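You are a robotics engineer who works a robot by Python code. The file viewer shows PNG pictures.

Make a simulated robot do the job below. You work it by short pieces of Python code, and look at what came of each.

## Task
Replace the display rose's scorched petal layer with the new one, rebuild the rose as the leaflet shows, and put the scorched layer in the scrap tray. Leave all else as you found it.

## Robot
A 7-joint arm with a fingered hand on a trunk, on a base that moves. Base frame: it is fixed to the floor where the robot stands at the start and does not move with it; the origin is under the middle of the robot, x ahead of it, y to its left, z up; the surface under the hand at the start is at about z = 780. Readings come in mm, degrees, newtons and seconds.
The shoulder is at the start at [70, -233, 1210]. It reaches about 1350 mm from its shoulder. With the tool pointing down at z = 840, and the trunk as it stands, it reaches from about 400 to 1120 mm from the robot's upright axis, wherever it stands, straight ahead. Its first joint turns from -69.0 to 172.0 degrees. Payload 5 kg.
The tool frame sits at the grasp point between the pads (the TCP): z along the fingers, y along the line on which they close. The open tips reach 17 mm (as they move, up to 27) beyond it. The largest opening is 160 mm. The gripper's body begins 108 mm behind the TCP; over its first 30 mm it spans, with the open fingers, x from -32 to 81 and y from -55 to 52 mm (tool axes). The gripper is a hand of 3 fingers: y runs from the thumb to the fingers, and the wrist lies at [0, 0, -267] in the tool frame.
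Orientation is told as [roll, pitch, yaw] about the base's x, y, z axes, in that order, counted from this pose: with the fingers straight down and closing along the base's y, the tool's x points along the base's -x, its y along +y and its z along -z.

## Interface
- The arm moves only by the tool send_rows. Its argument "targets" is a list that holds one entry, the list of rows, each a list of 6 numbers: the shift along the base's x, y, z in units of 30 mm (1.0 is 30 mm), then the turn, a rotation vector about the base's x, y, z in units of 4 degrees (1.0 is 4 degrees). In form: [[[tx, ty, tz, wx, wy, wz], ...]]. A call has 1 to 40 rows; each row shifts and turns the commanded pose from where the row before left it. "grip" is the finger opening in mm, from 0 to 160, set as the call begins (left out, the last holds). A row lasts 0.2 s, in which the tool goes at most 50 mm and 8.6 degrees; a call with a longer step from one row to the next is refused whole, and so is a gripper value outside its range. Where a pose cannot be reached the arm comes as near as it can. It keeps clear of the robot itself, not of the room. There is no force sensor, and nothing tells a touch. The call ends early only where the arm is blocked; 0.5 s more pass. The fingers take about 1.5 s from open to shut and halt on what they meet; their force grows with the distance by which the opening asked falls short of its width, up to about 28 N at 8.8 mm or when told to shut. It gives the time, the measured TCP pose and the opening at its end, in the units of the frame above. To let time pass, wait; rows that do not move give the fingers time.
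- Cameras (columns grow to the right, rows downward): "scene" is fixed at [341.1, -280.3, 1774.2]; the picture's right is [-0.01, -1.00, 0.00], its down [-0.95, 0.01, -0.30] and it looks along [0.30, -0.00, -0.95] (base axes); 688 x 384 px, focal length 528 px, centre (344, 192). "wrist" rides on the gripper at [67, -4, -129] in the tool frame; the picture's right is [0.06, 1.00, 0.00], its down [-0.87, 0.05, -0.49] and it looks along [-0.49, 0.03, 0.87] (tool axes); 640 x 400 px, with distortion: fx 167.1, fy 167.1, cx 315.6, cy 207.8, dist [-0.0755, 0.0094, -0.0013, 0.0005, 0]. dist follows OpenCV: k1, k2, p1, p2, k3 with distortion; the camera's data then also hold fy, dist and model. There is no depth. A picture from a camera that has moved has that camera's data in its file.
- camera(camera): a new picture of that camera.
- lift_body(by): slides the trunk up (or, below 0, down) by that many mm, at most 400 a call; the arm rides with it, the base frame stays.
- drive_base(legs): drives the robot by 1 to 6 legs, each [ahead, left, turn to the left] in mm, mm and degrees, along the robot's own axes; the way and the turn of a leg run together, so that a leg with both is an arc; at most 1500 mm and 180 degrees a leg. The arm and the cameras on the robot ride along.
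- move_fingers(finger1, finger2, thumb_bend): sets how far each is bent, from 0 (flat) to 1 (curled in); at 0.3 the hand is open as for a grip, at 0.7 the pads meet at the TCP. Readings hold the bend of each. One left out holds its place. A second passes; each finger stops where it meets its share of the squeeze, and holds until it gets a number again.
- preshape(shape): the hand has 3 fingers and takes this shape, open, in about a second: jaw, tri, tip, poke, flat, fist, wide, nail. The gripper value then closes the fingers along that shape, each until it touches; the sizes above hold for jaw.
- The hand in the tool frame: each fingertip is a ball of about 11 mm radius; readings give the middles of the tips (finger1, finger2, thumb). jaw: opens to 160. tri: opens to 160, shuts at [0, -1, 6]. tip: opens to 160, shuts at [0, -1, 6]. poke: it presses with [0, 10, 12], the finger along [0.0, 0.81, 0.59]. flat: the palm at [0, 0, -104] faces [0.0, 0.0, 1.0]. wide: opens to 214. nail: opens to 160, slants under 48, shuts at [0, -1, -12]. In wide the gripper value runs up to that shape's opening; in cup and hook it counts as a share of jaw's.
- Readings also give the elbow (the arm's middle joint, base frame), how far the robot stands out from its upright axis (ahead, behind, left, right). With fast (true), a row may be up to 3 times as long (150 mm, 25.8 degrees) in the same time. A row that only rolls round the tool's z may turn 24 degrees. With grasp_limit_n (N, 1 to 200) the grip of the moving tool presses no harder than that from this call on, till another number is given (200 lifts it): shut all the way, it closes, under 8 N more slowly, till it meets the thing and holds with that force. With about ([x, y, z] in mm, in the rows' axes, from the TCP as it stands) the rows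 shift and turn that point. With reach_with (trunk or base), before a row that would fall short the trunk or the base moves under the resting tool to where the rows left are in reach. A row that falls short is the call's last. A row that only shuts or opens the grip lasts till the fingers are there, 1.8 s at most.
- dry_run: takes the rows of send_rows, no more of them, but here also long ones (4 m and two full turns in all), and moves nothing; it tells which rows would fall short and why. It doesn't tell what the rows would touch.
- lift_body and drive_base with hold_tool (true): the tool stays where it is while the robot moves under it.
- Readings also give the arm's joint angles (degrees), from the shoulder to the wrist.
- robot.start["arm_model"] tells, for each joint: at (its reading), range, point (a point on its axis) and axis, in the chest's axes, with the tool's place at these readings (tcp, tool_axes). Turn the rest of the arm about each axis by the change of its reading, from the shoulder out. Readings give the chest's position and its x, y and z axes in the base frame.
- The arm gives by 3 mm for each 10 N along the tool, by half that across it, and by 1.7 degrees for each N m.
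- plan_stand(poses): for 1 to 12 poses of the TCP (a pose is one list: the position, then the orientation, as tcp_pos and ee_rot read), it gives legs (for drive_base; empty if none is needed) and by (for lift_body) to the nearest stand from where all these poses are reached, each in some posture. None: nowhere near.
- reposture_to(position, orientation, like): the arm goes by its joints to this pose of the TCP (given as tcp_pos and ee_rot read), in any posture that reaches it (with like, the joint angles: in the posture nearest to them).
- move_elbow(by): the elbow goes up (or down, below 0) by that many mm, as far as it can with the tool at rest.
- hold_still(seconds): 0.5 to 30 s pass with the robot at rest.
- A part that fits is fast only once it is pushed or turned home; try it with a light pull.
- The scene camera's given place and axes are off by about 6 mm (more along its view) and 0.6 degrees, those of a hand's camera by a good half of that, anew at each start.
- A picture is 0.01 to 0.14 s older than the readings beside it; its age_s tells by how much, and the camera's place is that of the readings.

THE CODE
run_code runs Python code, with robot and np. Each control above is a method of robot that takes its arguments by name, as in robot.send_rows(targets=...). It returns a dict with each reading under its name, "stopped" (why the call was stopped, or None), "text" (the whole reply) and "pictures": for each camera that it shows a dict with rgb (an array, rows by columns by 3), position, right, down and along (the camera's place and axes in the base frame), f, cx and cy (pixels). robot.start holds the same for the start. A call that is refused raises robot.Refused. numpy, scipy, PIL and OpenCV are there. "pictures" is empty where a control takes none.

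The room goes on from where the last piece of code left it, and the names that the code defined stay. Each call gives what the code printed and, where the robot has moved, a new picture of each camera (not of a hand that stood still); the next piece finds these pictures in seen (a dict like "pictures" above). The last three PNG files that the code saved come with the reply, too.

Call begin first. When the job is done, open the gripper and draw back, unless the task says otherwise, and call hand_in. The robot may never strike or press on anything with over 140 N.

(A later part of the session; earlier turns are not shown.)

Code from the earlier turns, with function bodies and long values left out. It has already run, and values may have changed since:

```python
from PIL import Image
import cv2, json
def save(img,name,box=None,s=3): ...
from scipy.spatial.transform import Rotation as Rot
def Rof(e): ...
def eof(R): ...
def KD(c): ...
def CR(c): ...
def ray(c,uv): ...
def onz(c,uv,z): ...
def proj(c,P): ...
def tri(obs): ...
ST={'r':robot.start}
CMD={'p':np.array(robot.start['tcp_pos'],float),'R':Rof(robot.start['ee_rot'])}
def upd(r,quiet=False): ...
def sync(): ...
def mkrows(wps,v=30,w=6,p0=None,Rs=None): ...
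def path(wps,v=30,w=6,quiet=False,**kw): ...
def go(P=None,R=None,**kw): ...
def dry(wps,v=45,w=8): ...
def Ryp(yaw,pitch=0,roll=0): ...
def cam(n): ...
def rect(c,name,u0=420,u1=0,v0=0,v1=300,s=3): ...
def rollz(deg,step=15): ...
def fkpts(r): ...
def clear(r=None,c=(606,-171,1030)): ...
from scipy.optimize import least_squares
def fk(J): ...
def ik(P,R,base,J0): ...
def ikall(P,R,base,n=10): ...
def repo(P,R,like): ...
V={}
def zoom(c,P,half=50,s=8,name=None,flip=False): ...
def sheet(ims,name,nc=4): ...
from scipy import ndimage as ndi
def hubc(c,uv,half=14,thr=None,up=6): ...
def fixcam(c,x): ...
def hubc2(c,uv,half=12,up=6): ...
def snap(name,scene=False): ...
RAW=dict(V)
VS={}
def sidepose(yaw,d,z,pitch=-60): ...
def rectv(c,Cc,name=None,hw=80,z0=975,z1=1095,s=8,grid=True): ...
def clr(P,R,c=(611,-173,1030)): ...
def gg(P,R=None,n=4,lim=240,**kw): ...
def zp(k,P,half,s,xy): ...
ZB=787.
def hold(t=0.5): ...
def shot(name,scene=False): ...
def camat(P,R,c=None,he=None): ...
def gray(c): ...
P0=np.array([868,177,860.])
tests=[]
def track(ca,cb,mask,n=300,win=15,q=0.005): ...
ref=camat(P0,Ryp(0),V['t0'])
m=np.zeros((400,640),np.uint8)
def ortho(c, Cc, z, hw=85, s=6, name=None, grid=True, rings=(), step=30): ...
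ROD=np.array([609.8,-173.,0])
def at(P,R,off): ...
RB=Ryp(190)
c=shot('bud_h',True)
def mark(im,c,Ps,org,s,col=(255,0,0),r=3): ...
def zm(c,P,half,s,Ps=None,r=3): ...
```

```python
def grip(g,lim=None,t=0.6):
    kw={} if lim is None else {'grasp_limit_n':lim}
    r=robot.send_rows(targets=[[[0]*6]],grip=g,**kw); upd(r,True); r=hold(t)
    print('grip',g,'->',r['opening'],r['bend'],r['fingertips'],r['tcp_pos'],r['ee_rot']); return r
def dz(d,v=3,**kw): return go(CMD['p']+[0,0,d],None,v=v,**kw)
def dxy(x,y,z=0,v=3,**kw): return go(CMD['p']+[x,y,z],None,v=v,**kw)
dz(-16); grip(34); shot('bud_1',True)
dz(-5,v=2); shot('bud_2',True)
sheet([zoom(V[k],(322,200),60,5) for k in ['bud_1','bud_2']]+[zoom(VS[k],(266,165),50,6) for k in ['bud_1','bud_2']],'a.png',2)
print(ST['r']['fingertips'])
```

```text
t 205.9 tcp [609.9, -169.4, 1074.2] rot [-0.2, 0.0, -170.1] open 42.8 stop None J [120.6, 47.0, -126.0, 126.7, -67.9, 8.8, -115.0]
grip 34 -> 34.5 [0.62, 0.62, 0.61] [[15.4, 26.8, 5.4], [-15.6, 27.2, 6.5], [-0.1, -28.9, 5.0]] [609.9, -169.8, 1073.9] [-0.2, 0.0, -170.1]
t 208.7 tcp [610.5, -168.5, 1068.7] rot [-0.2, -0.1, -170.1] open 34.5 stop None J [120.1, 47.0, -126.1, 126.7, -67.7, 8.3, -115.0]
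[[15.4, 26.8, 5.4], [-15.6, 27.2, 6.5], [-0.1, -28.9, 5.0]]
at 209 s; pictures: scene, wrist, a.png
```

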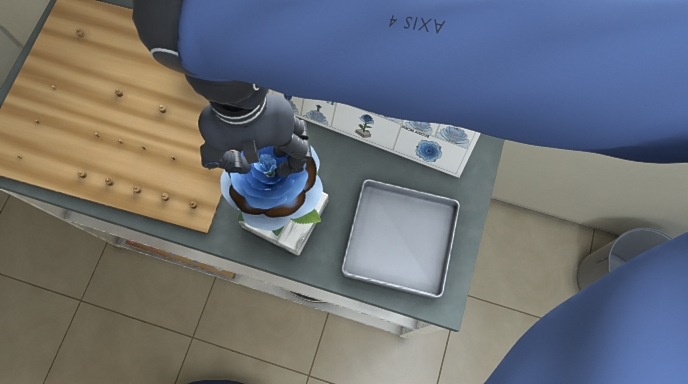

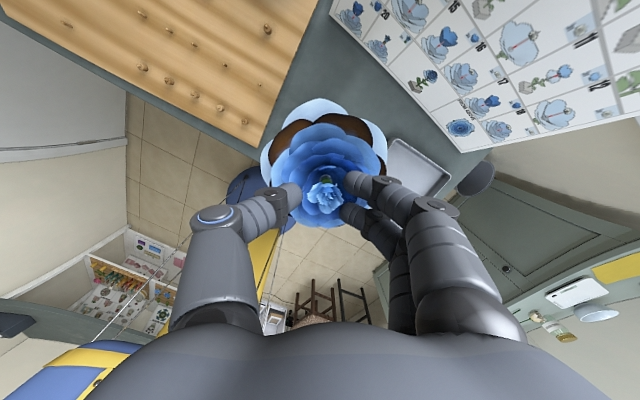

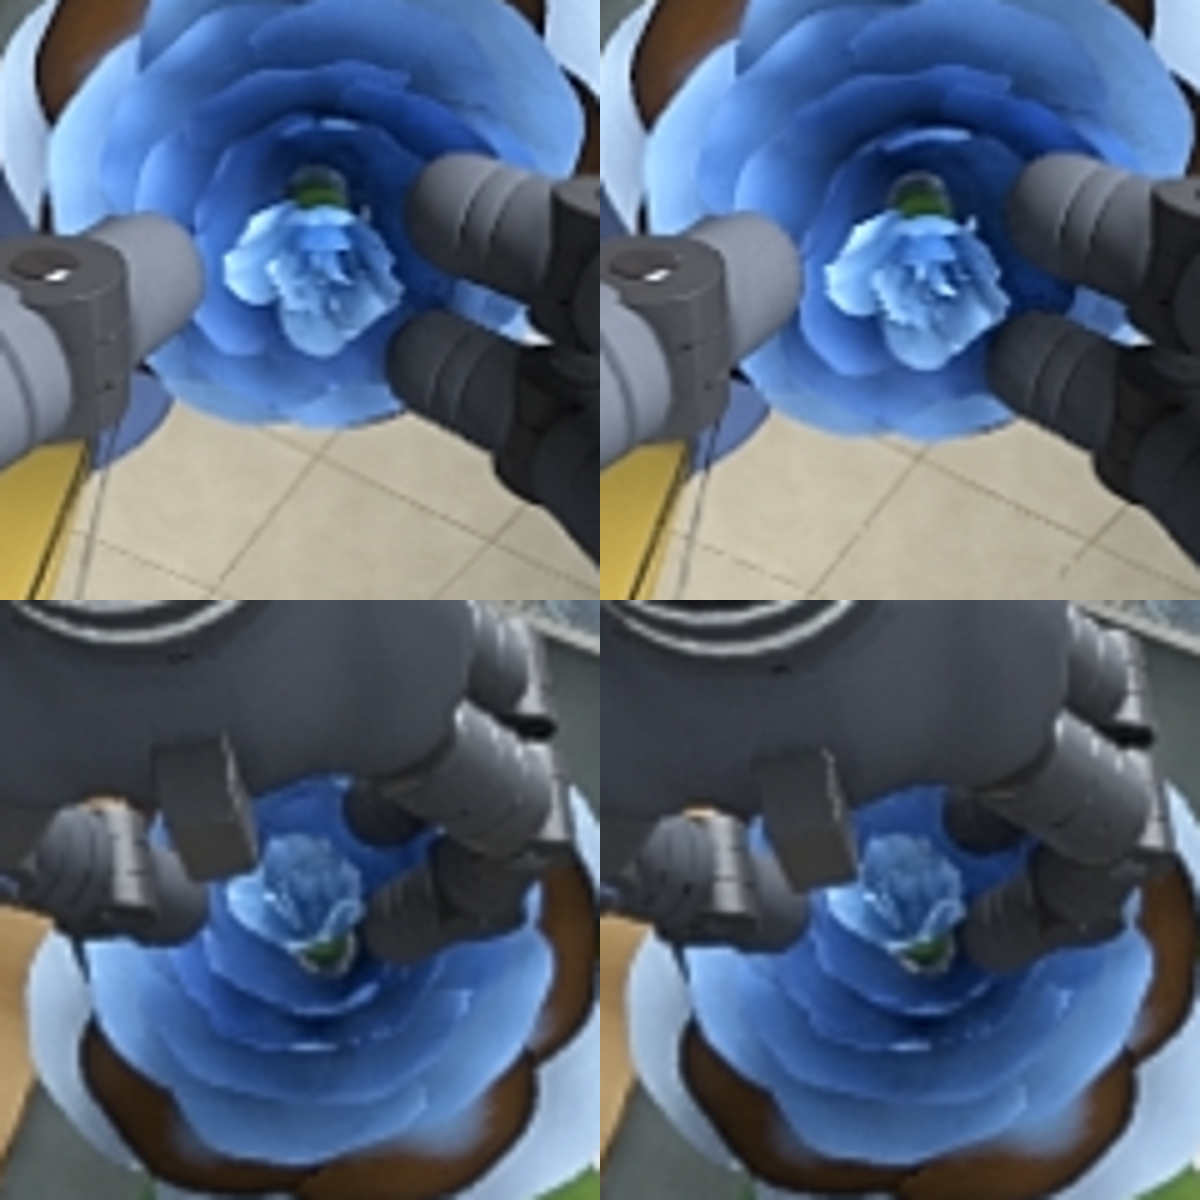

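```python
grip(0,6,1.0); shot('bud_g',True)
BUD_G=(CMD['p'].copy(),CMD['R'].copy())
dz(4,v=1); shot('bud_3',True); print(ST['r']['opening'],ST['r']['fingertips'])
sheet([zoom(V[k],(322,200),60,5) for k in ['bud_g','bud_3']]+[zoom(VS[k],(266,165),50,6) for k in ['bud_g','bud_3']],'a.png',2)
```

```text
grip 0 -> 13.8 [0.68, 0.69, 0.64] [[14.8, 14.2, 6.7], [-15.0, 13.1, 7.2], [-0.2, -24.4, 4.6]] [610.3, -167.8, 1069.4] [-0.2, -0.1, -170.1]
t 213.5 tcp [610.6, -170.9, 1073.0] rot [-0.2, 0.0, -170.2] open 10.3 stop None J [120.5, 47.2, -126.0, 126.7, -68.0, 8.7, -115.1]
9.0 [[15.1, 8.1, 5.2], [-14.2, 8.6, 5.1], [0.1, -17.4, 3.2]]
at 214 s; pictures: scene, wrist, a.png
```

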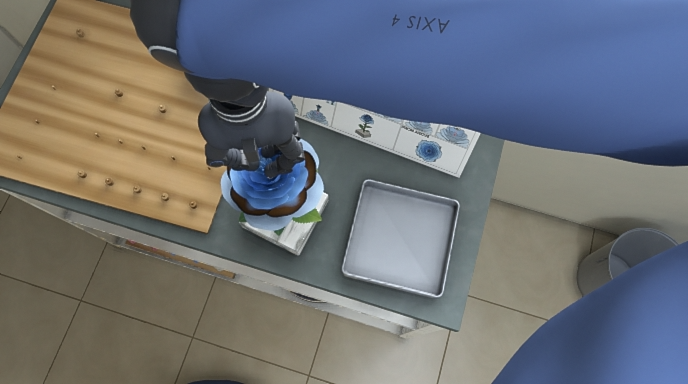

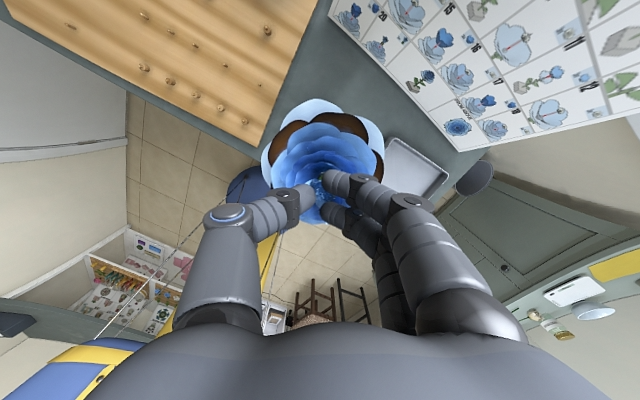

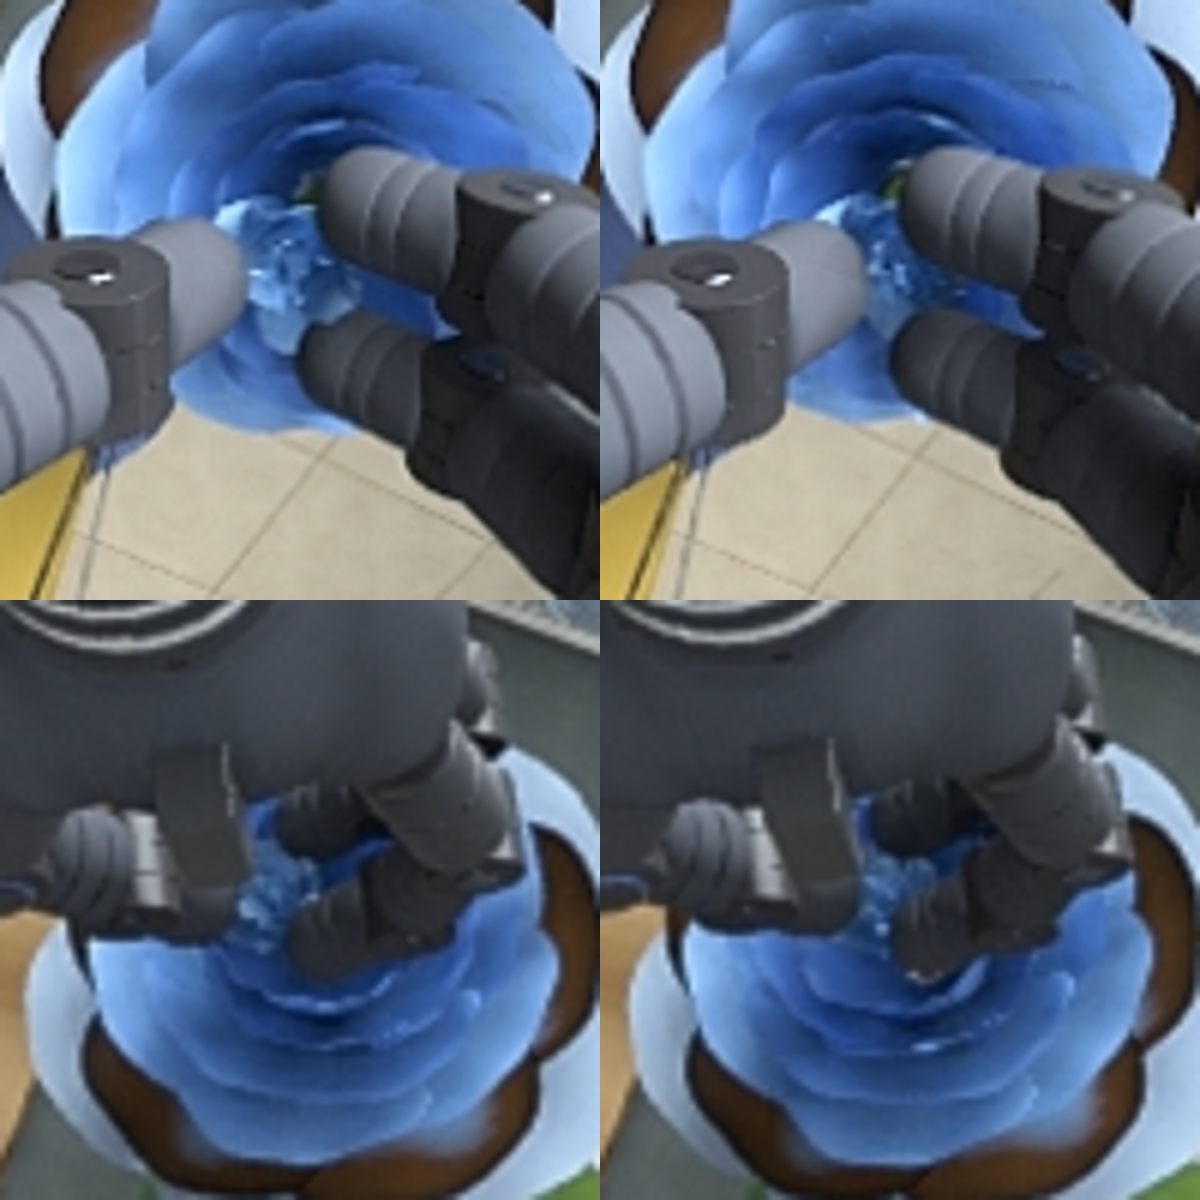

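```python
grip(34); shot('bud_4',True)
dz(17); shot('bud_5',True)
sheet([zoom(V[k],(322,190),60,5) for k in ['bud_h','bud_5']]+[zoom(VS[k],(266,170),50,6) for k in ['bud_h','bud_5']],'a.png',2)
```

```text
grip 34 -> 33.3 [0.62, 0.61, 0.62] [[15.1, 26.6, 6.5], [-14.6, 28.0, 6.6], [0.4, -29.2, 5.9]] [609.6, -170.4, 1072.3] [-0.2, 0.0, -170.2]
t 221.0 tcp [610.3, -168.9, 1089.6] rot [-0.2, 0.0, -170.2] open 33.7 stop None J [121.7, 47.3, -125.1, 126.9, -69.0, 10.2, -114.9]
at 222 s; pictures: scene, wrist, a.png
```

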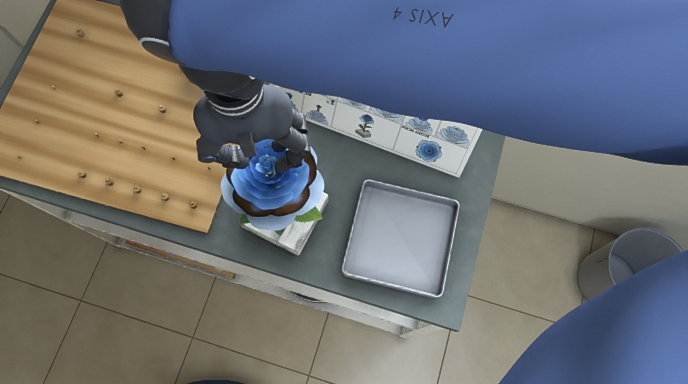

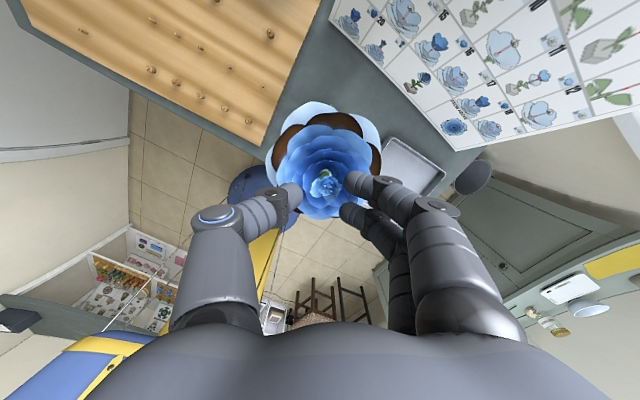

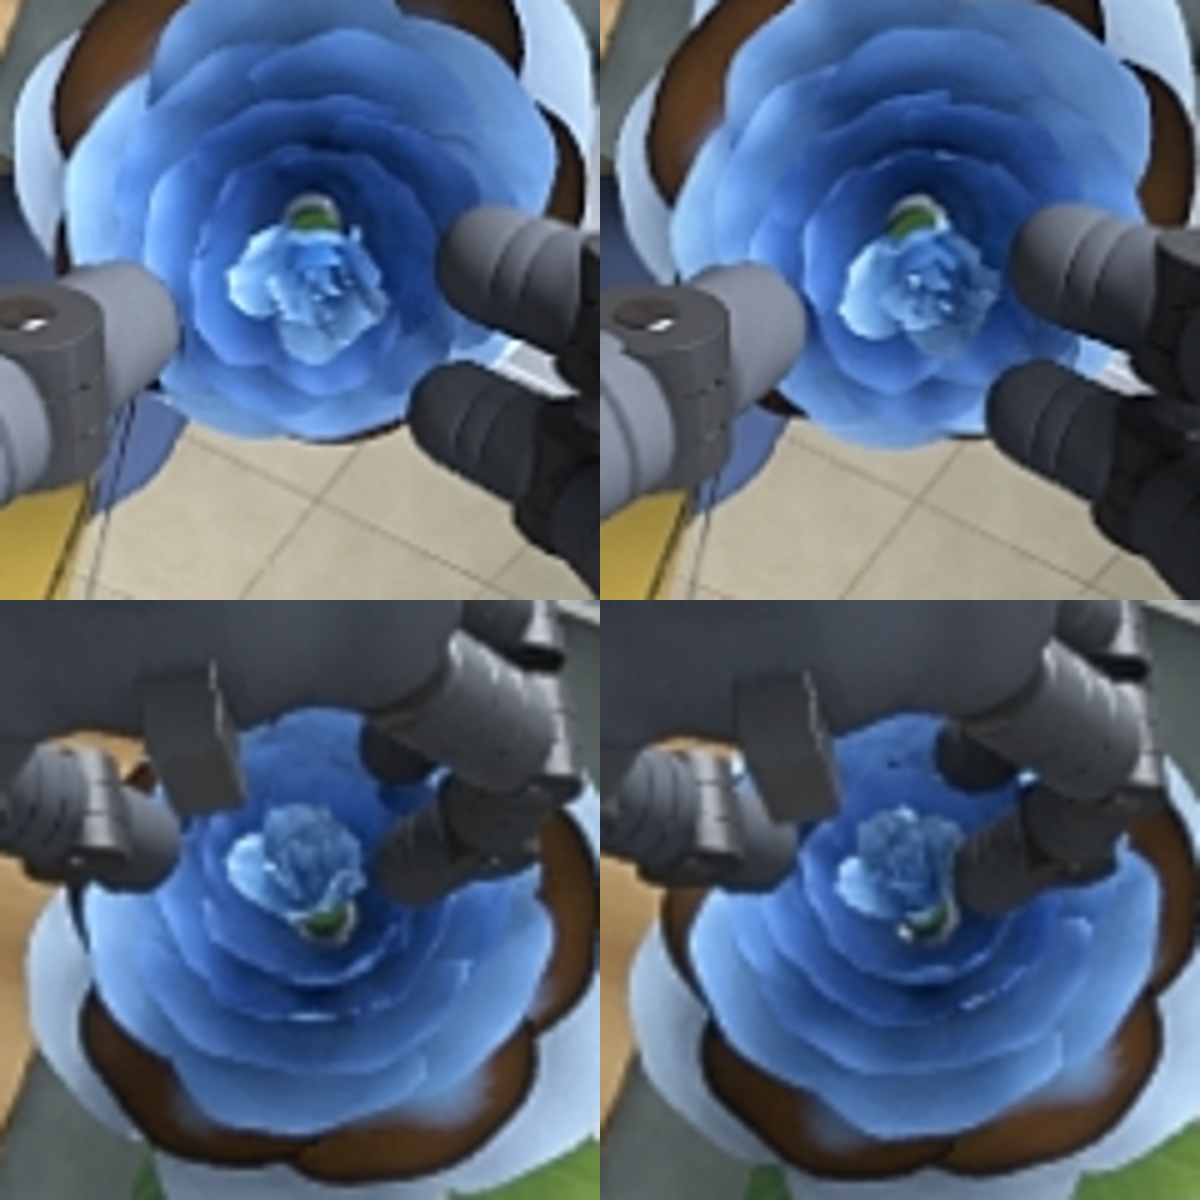

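```python
sheet([zoom(VS[k],(275,205),58,4) for k in ['bud_h','bud_2','bud_g','bud_3','bud_4','bud_5']],'a.png',3)
sheet([zoom(V[k],(324,165),72,3) for k in ['bud_h','bud_2','bud_g','bud_3','bud_4','bud_5']],'b.png',3)
```

```text
at 222 s; pictures: a.png, b.png
```

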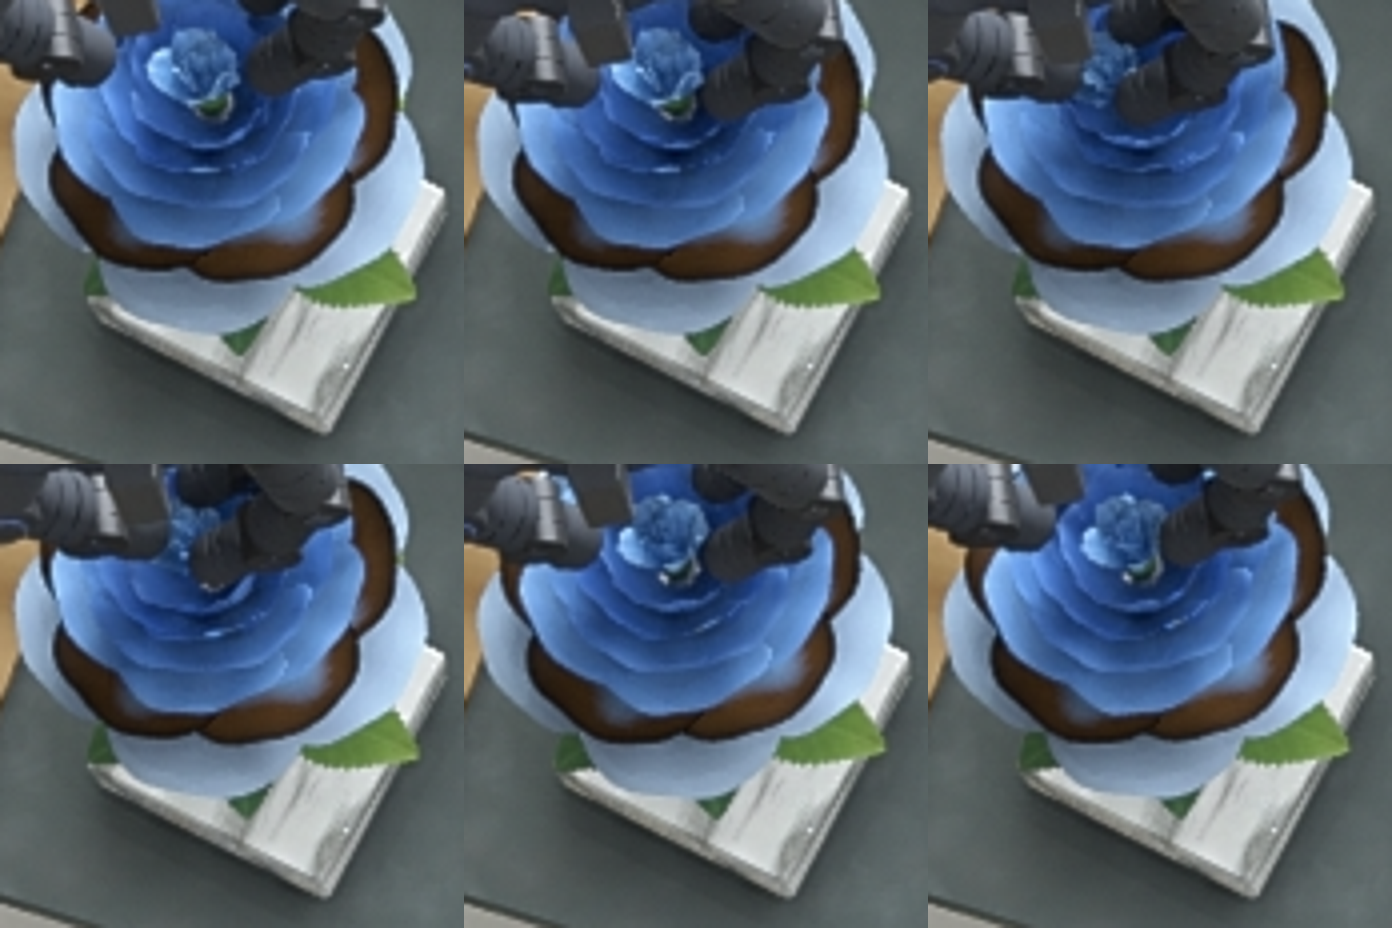

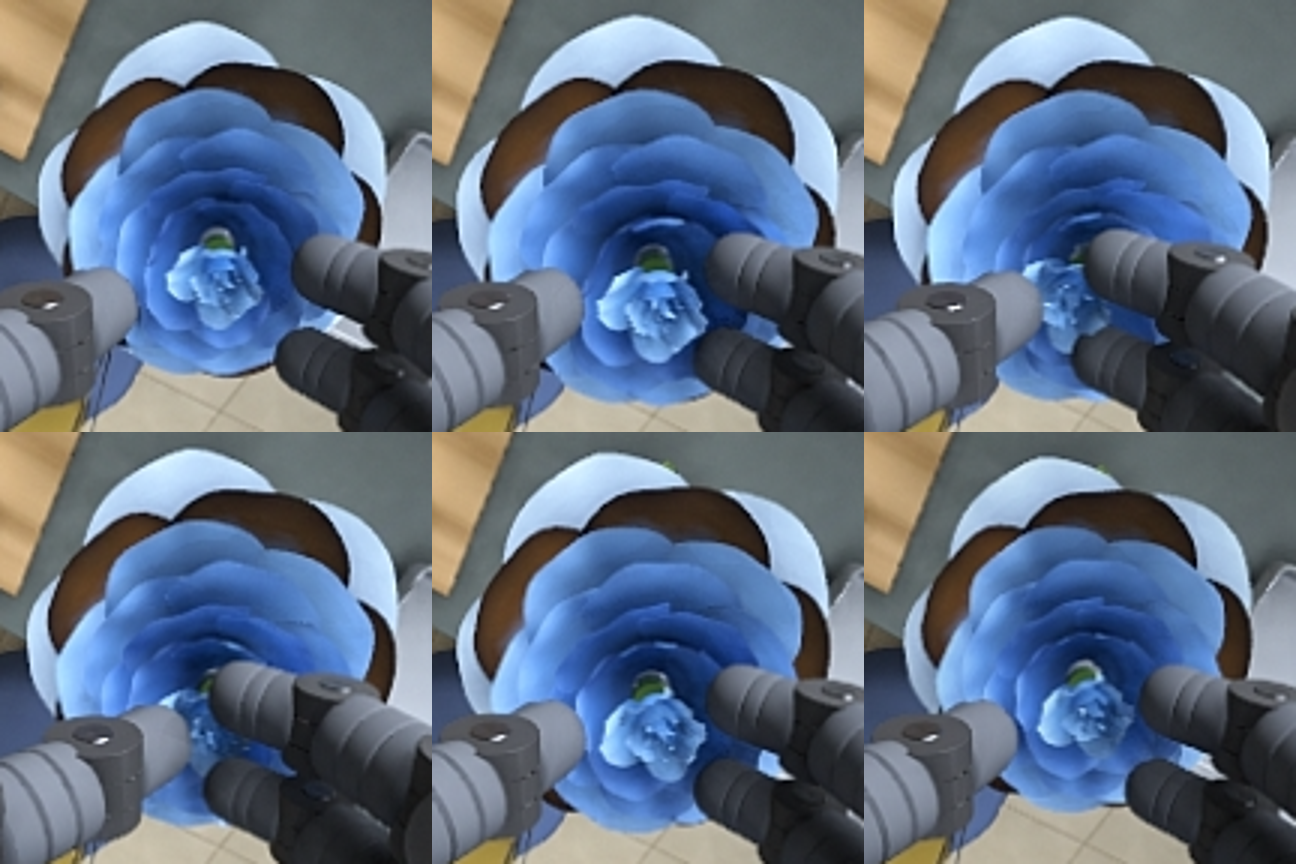

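```python
CAMT=camat((0,0,0),np.eye(3))['position']; print(CAMT)
def topview(name,R=None,zc=1225,Cc=None):
    R=CMD['R'] if R is None else R; Cc=ROD if Cc is None else Cc
    go(np.array([Cc[0],Cc[1],zc])-R@CAMT,R,v=20); return shot(name,True)
topview('top1')
ortho(V['top1'],ROD,1052,48,11,'a.png',rings=(14,28,39))
ortho(V['top1'],ROD,1022,90,6,'b.png',rings=(63,80))
```

```text
[  64.23   -9.37 -131.93]
t 222.9 tcp [550.2, -192.0, 1093.7] rot [-0.2, 0.1, -170.2] open 33.7 stop None J [124.4, 52.5, -125.9, 134.6, -70.6, 9.0, -112.8]
  ERR [2.03 1.38 0.63]
at 224 s; pictures: scene, wrist, a.png, b.png
```

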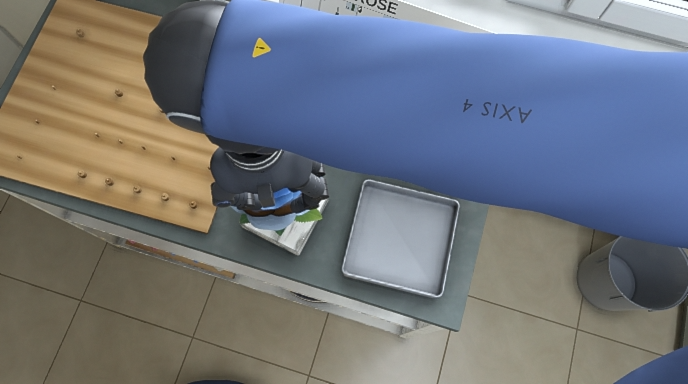

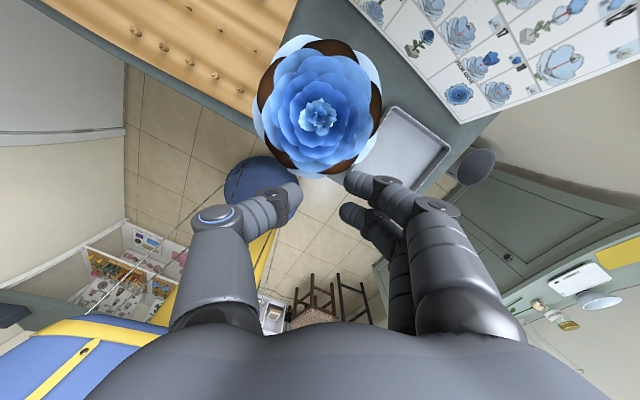

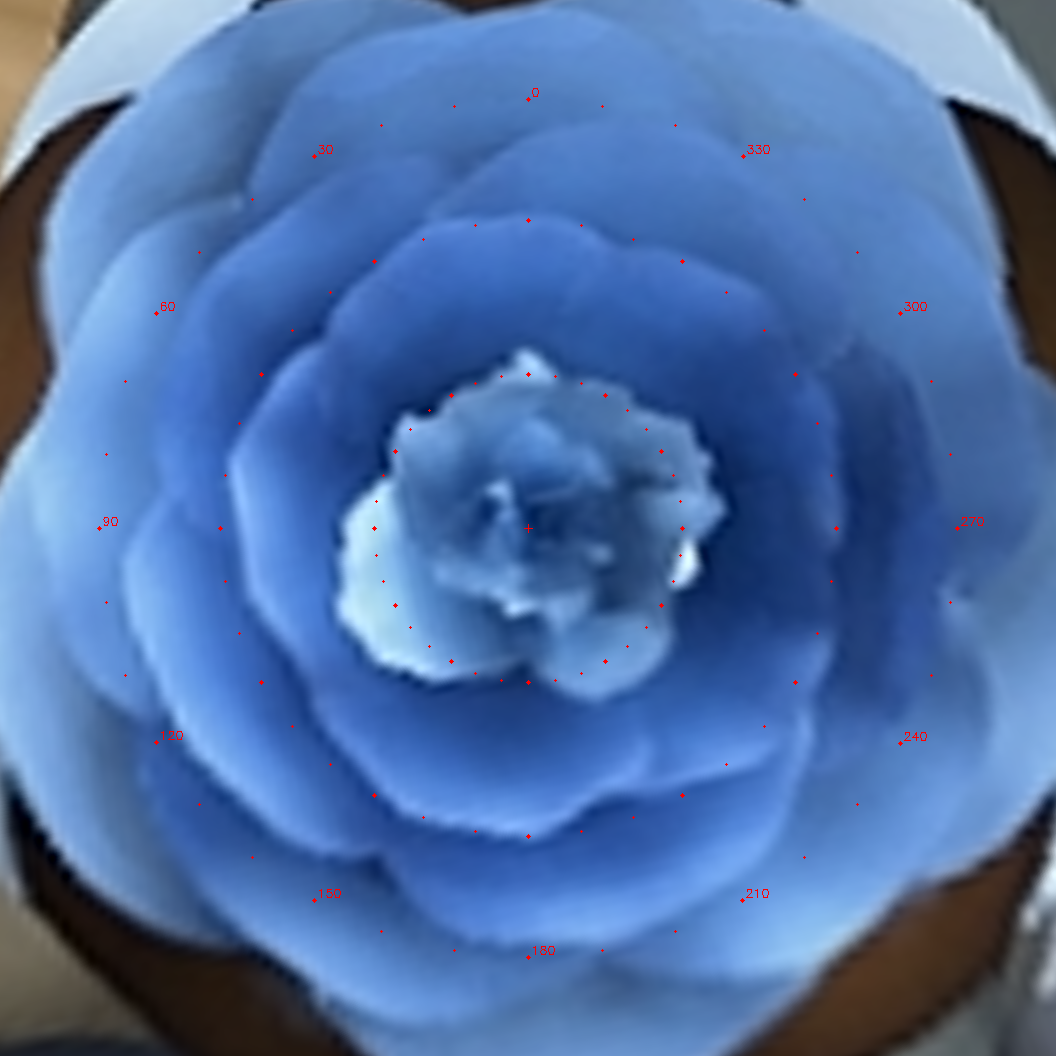

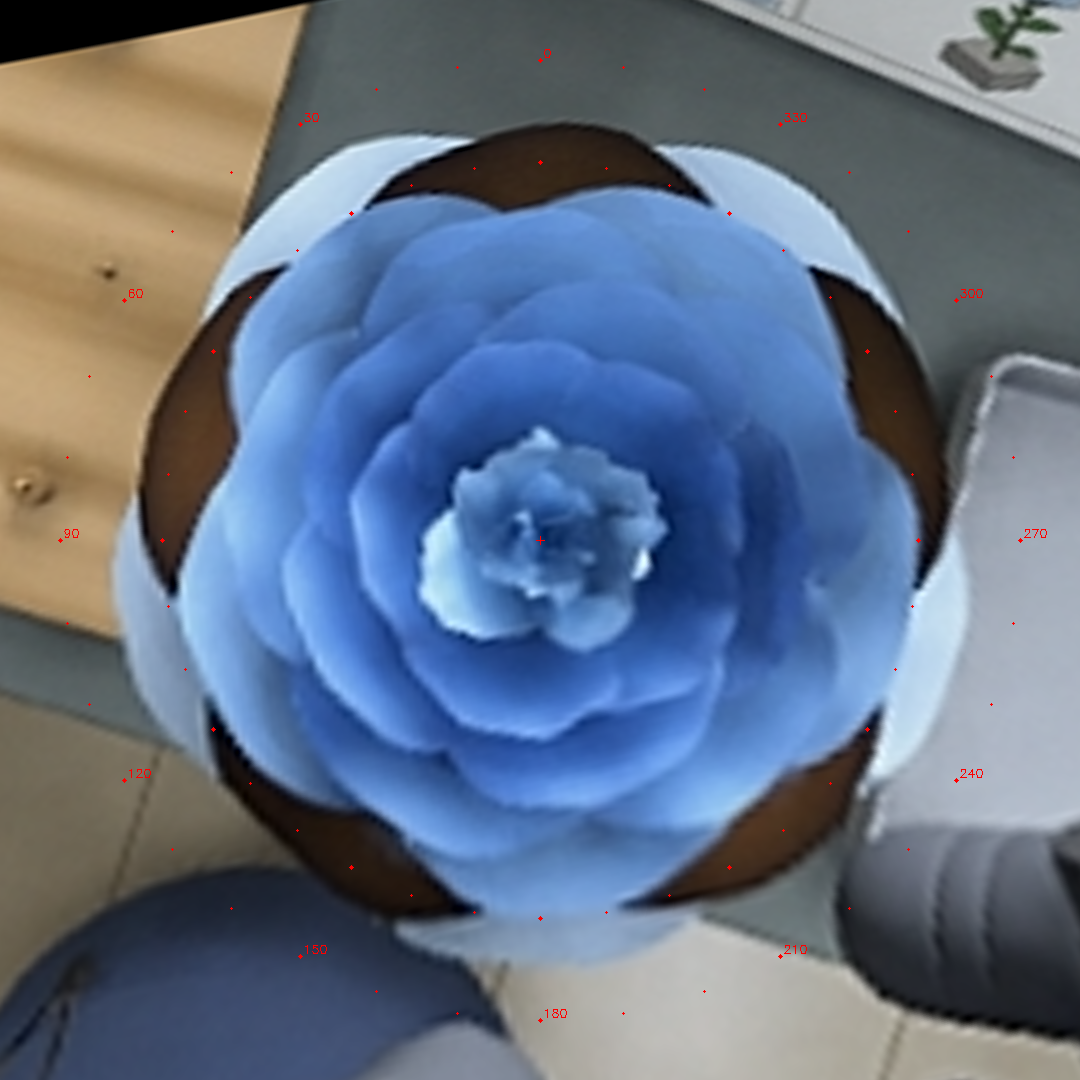

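```python
RB=Ryp(212)
go(at(ROD+[0,0,1092],RB,(0,1.5,0)),RB,v=15,grip=30)
go(at(ROD+[0,0,1080],RB,(0,1.5,0)),RB,v=4)
ks=[]
for i in range(5):
    if i: dz(-2,v=1,quiet=True)
    shot('d%d'%i,True); ks.append('d%d'%i); print(ST['r']['tcp_pos'],ST['r']['fingertips'])
def dif(ca,cb,P,half,s):
    a=np.array(zoom(ca,P,half,s)).astype(float);b=np.array(zoom(cb,P,half,s)).astype(float)
    return Image.fromarray(np.clip(128+3*(b*a.mean()/b.mean()-a),0,255).astype(np.uint8))
sheet([zoom(VS[k],(268,172),35,5) for k in ks[1:]]+[dif(VS[ks[0]],VS[k],(268,172),35,5) for k in ks[1:]]+[zoom(V[k],(322,197),35,5) for k in ks[1:]],'a.png',4)
```

```text
t 225.0 tcp [610.5, -171.1, 1092.2] rot [-0.2, -0.1, -148.2] open 30.2 stop None J [122.4, 47.3, -125.5, 126.8, -69.0, 10.9, -137.3]
t 225.9 tcp [610.3, -170.2, 1079.4] rot [-0.2, -0.1, -148.3] open 30.3 stop None J [121.6, 47.0, -126.4, 126.8, -68.0, 9.6, -137.0]
[610.3, -170.4, 1079.5] [[15.5, 25.9, 6.1], [-14.7, 25.3, 6.4], [0.0, -26.8, 4.9]]
[611.0, -172.2, 1077.6] [[15.5, 25.9, 6.1], [-14.7, 25.3, 6.4], [0.0, -26.8, 4.9]]
[609.1, -172.0, 1076.2] [[15.5, 25.9, 6.1], [-14.7, 25.3, 6.4], [0.0, -26.8, 4.9]]
[610.3, -171.4, 1073.5] [[15.5, 25.9, 6.1], [-14.7, 25.3, 6.4], [0.0, -26.8, 4.9]]
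[610.5, -171.8, 1072.0] [[15.5, 25.9, 6.1], [-14.7, 25.3, 6.4], [0.0, -26.8, 4.9]]
at 232 s; pictures: scene, wrist, a.png
```

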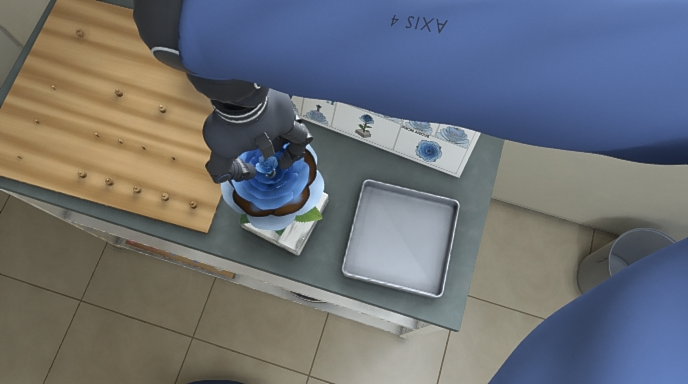

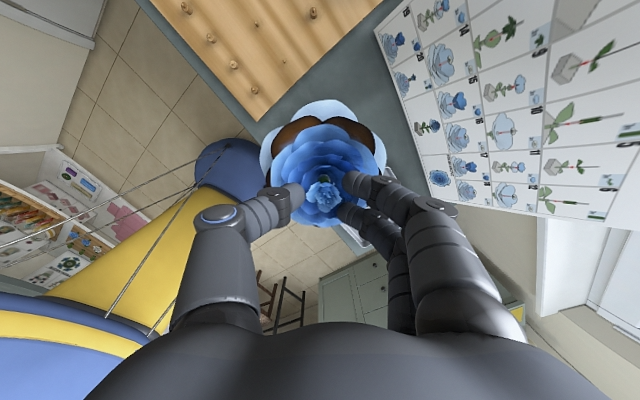

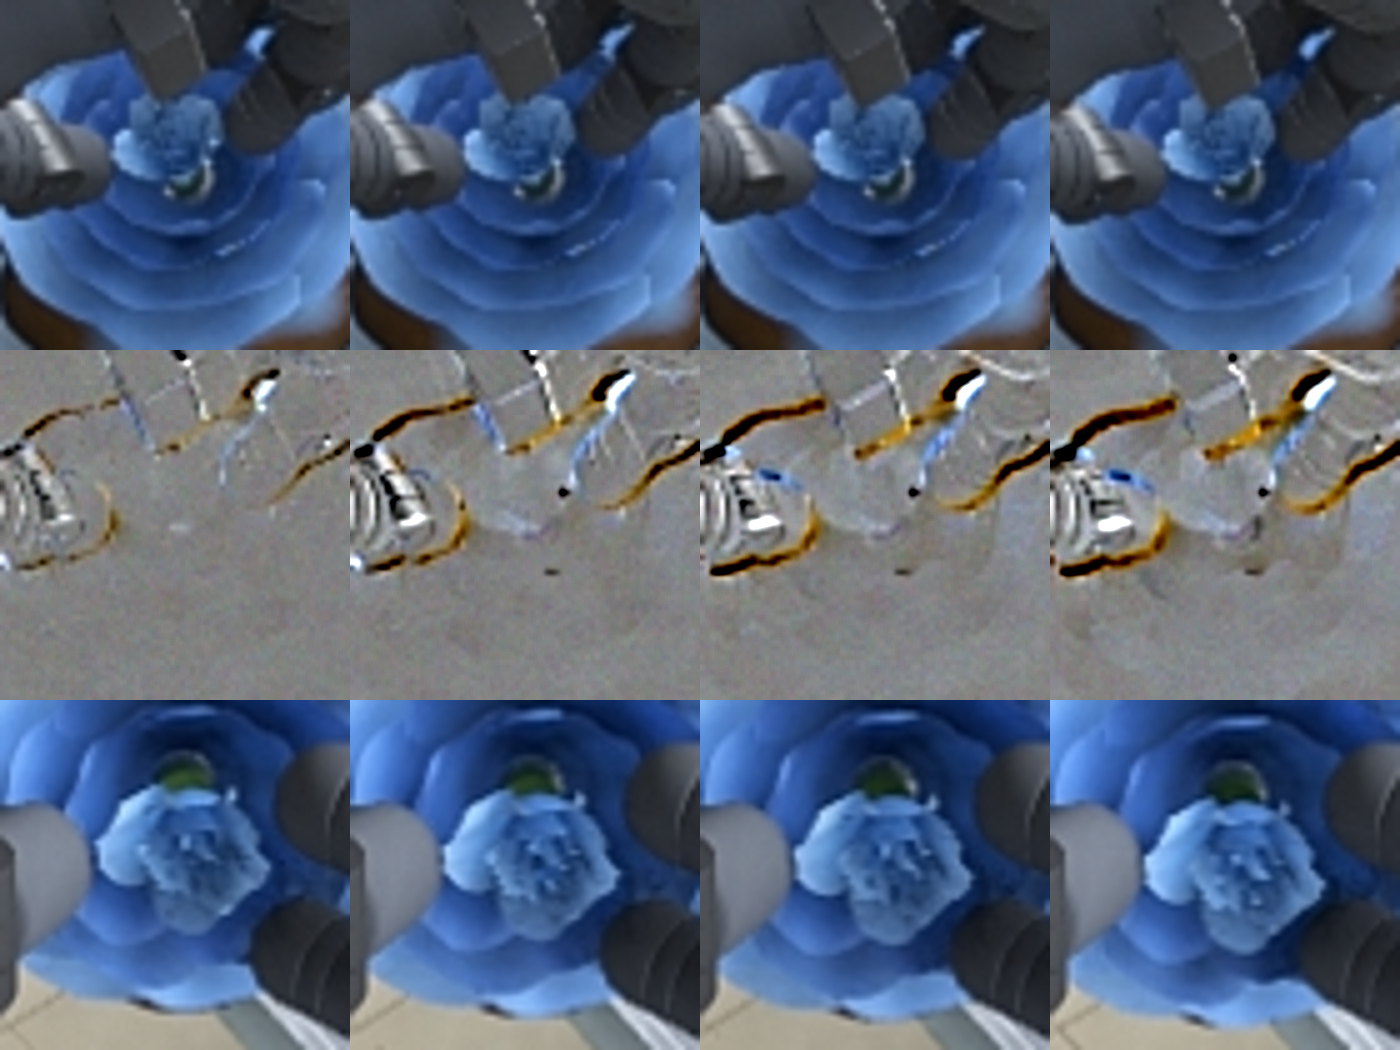

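```python
def moved(ca,cb,box):
    x0,y0,x1,y1=box
    a=gray(ca).astype(float)[y0:y1,x0:x1];b=gray(cb).astype(float)[y0:y1,x0:x1]
    d=ndi.gaussian_filter(b*a.mean()/b.mean()-a,0.7); d-=ndi.gaussian_filter(d,3)
    return round(float(d.std()),2)
BOX=(258,172,284,192)
for k in ks[1:]: print(moved(VS['d0'],VS[k],BOX))
ks2=[]
for i in range(5,8):
    dz(-2,v=1,quiet=True); k='d%d'%i; shot(k,True); ks2.append(k); m=moved(VS['d4'],VS[k],BOX); print(k,ST['r']['tcp_pos'],ST['r']['fingertips'],m)
    if m>2: break
sheet([zoom(VS[k],(268,172),35,5) for k in ks2]+[dif(VS['d4'],VS[k],(268,172),35,5) for k in ks2]+[zoom(V[k],(322,197),35,5) for k in ks2],'a.png',len(ks2))
```

```text
0.97
1.73
1.92
2.53
d5 [610.5, -172.0, 1069.9] [[15.5, 25.9, 6.1], [-14.7, 25.3, 6.4], [0.0, -26.8, 4.9]] 2.61
at 233 s; pictures: scene, wrist, a.png
```

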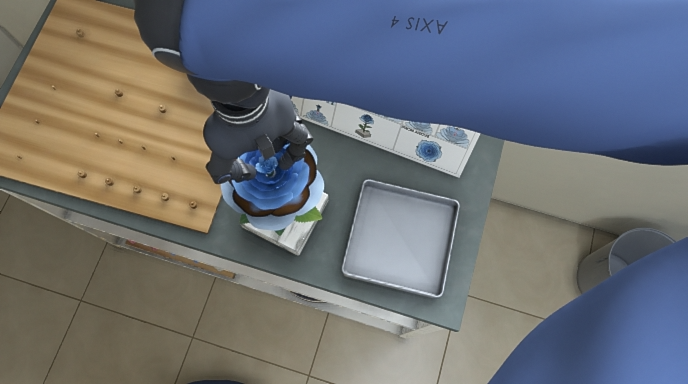

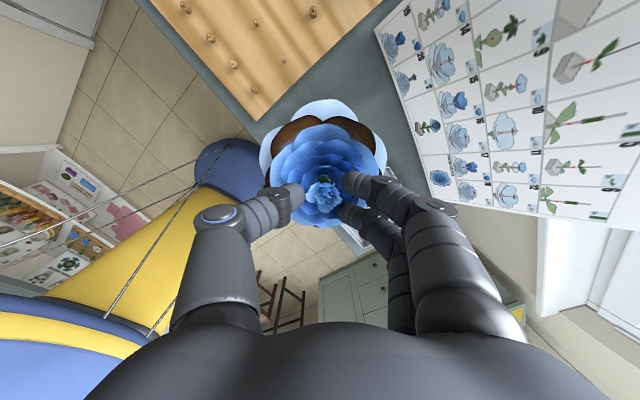

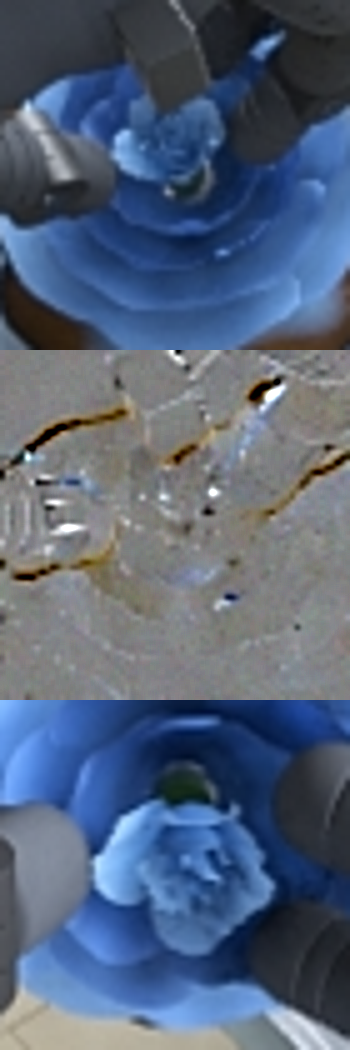

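```python
dz(2.5,v=1); shot('e0',True); ks=[]
for g in [26,22,18]:
    grip(g,4); k='e%d'%g; shot(k,True); ks.append(k)
sheet([zoom(VS[k],(268,172),35,5) for k in ['e0']+ks]+[dif(VS['e0'] if k!='e0' else VS['d4'],VS[k],(268,172),35,5) for k in ['e0']+ks]+[zoom(V[k],(322,197),35,5) for k in ['e0']+ks],'a.png',4)
```

```text
t 233.7 tcp [609.1, -170.8, 1071.7] rot [-0.2, 0.0, -148.3] open 30.3 stop None J [120.9, 47.1, -126.4, 126.8, -67.7, 8.8, -137.1]
grip 26 -> 27.3 [0.63, 0.64, 0.63] [[14.6, 24.5, 5.4], [-14.5, 23.1, 5.0], [-0.5, -25.1, 4.6]] [609.2, -170.9, 1071.6] [-0.2, 0.0, -148.3]
grip 22 -> 24.8 [0.65, 0.65, 0.64] [[15.1, 20.7, 5.3], [-14.8, 21.9, 5.8], [-0.4, -22.1, 5.0]] [609.2, -171.0, 1071.6] [-0.2, -0.1, -148.3]
grip 18 -> 24.8 [0.65, 0.65, 0.64] [[15.1, 20.7, 5.3], [-14.8, 21.9, 5.8], [-0.4, -22.1, 5.0]] [609.2, -171.0, 1071.6] [-0.2, -0.1, -148.3]
at 240 s; pictures: scene, wrist, a.png
```

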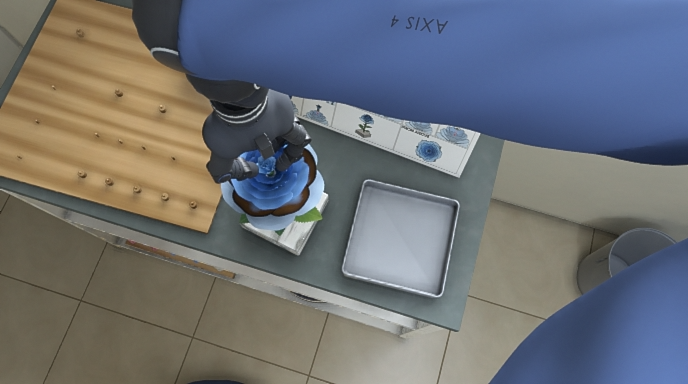

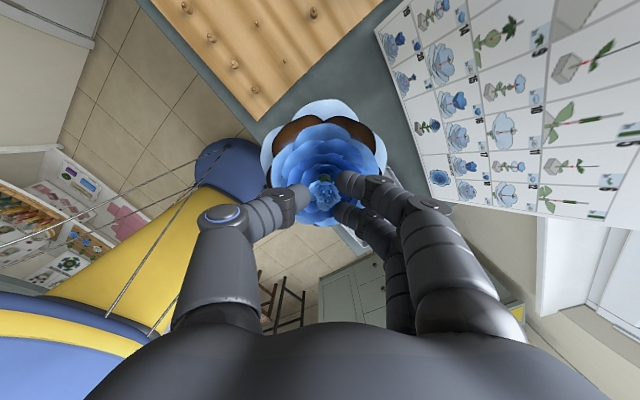

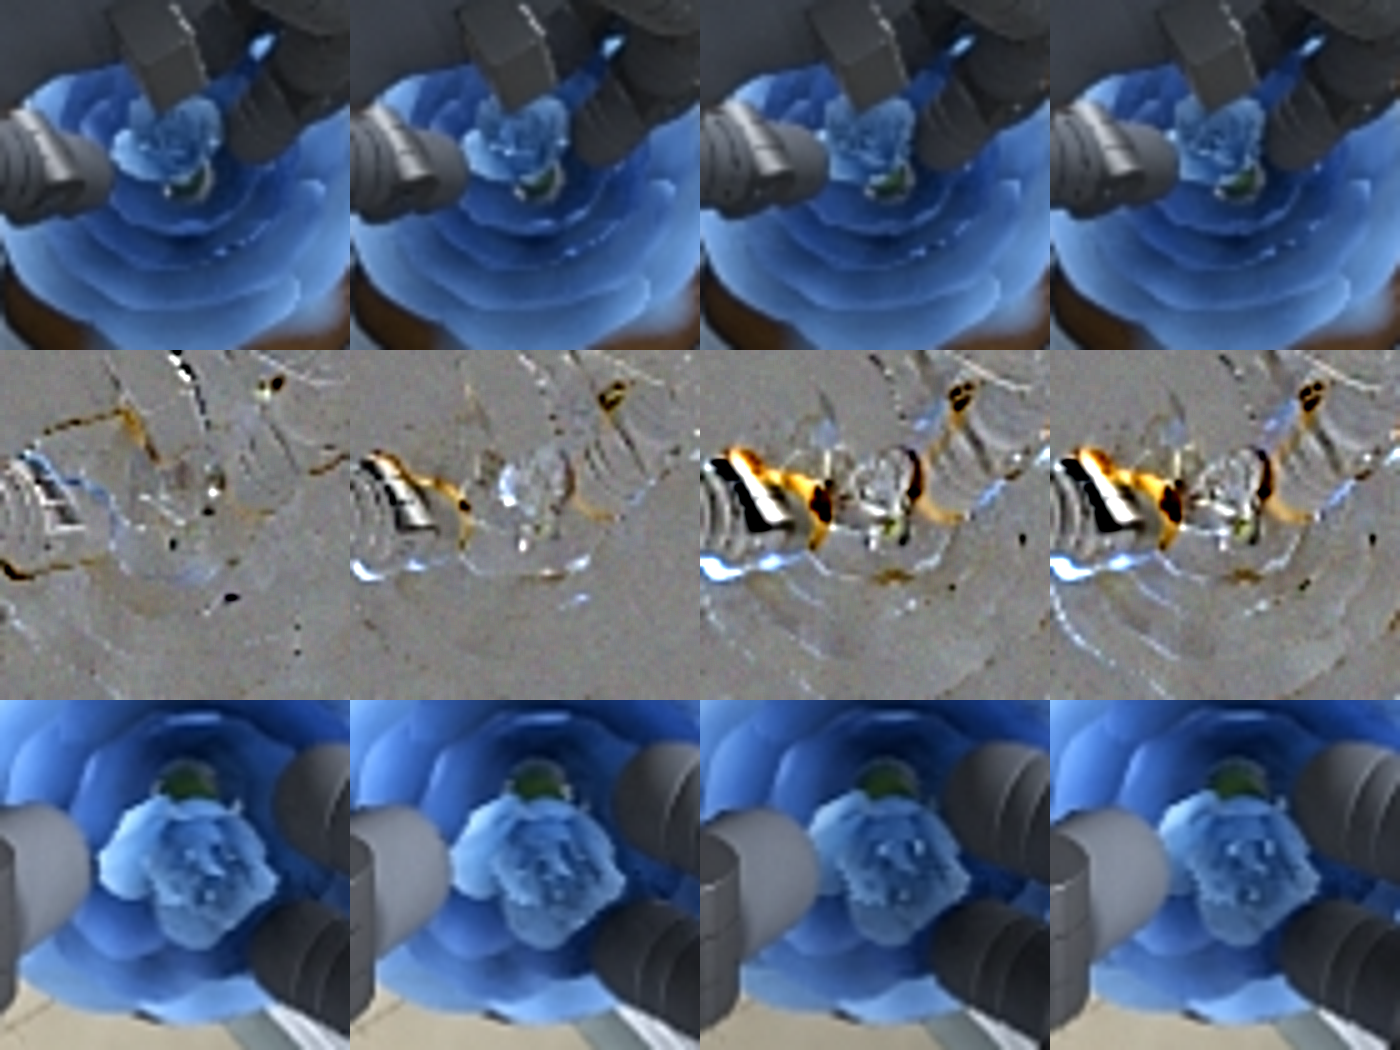

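```python
BUD_G=(CMD['p'].copy(),CMD['R'].copy()); ks=[]
for i in range(2):
    dz(2.5,v=1,quiet=True); k='f%d'%i; shot(k,True); ks.append(k); print(ST['r']['tcp_pos'],ST['r']['opening'],ST['r']['fingertips'])
sheet([zoom(VS[k],(268,172),35,5) for k in ['e18']+ks]+[dif(VS['e18'],VS[k],(268,172),35,5) for k in ['e18']+ks]+[zoom(V[k],(322,197),35,5) for k in ['e18']+ks],'a.png',3)
```

```text
[609.0, -172.1, 1073.5] 23.1 [[15.1, 19.8, 5.4], [-14.9, 19.0, 4.4], [-0.6, -21.9, 3.7]]
[610.7, -171.4, 1076.1] 17.3 [[15.5, 20.1, 6.8], [-15.2, 20.3, 5.4], [0.3, -21.1, 5.4]]
at 243 s; pictures: scene, wrist, a.png
```

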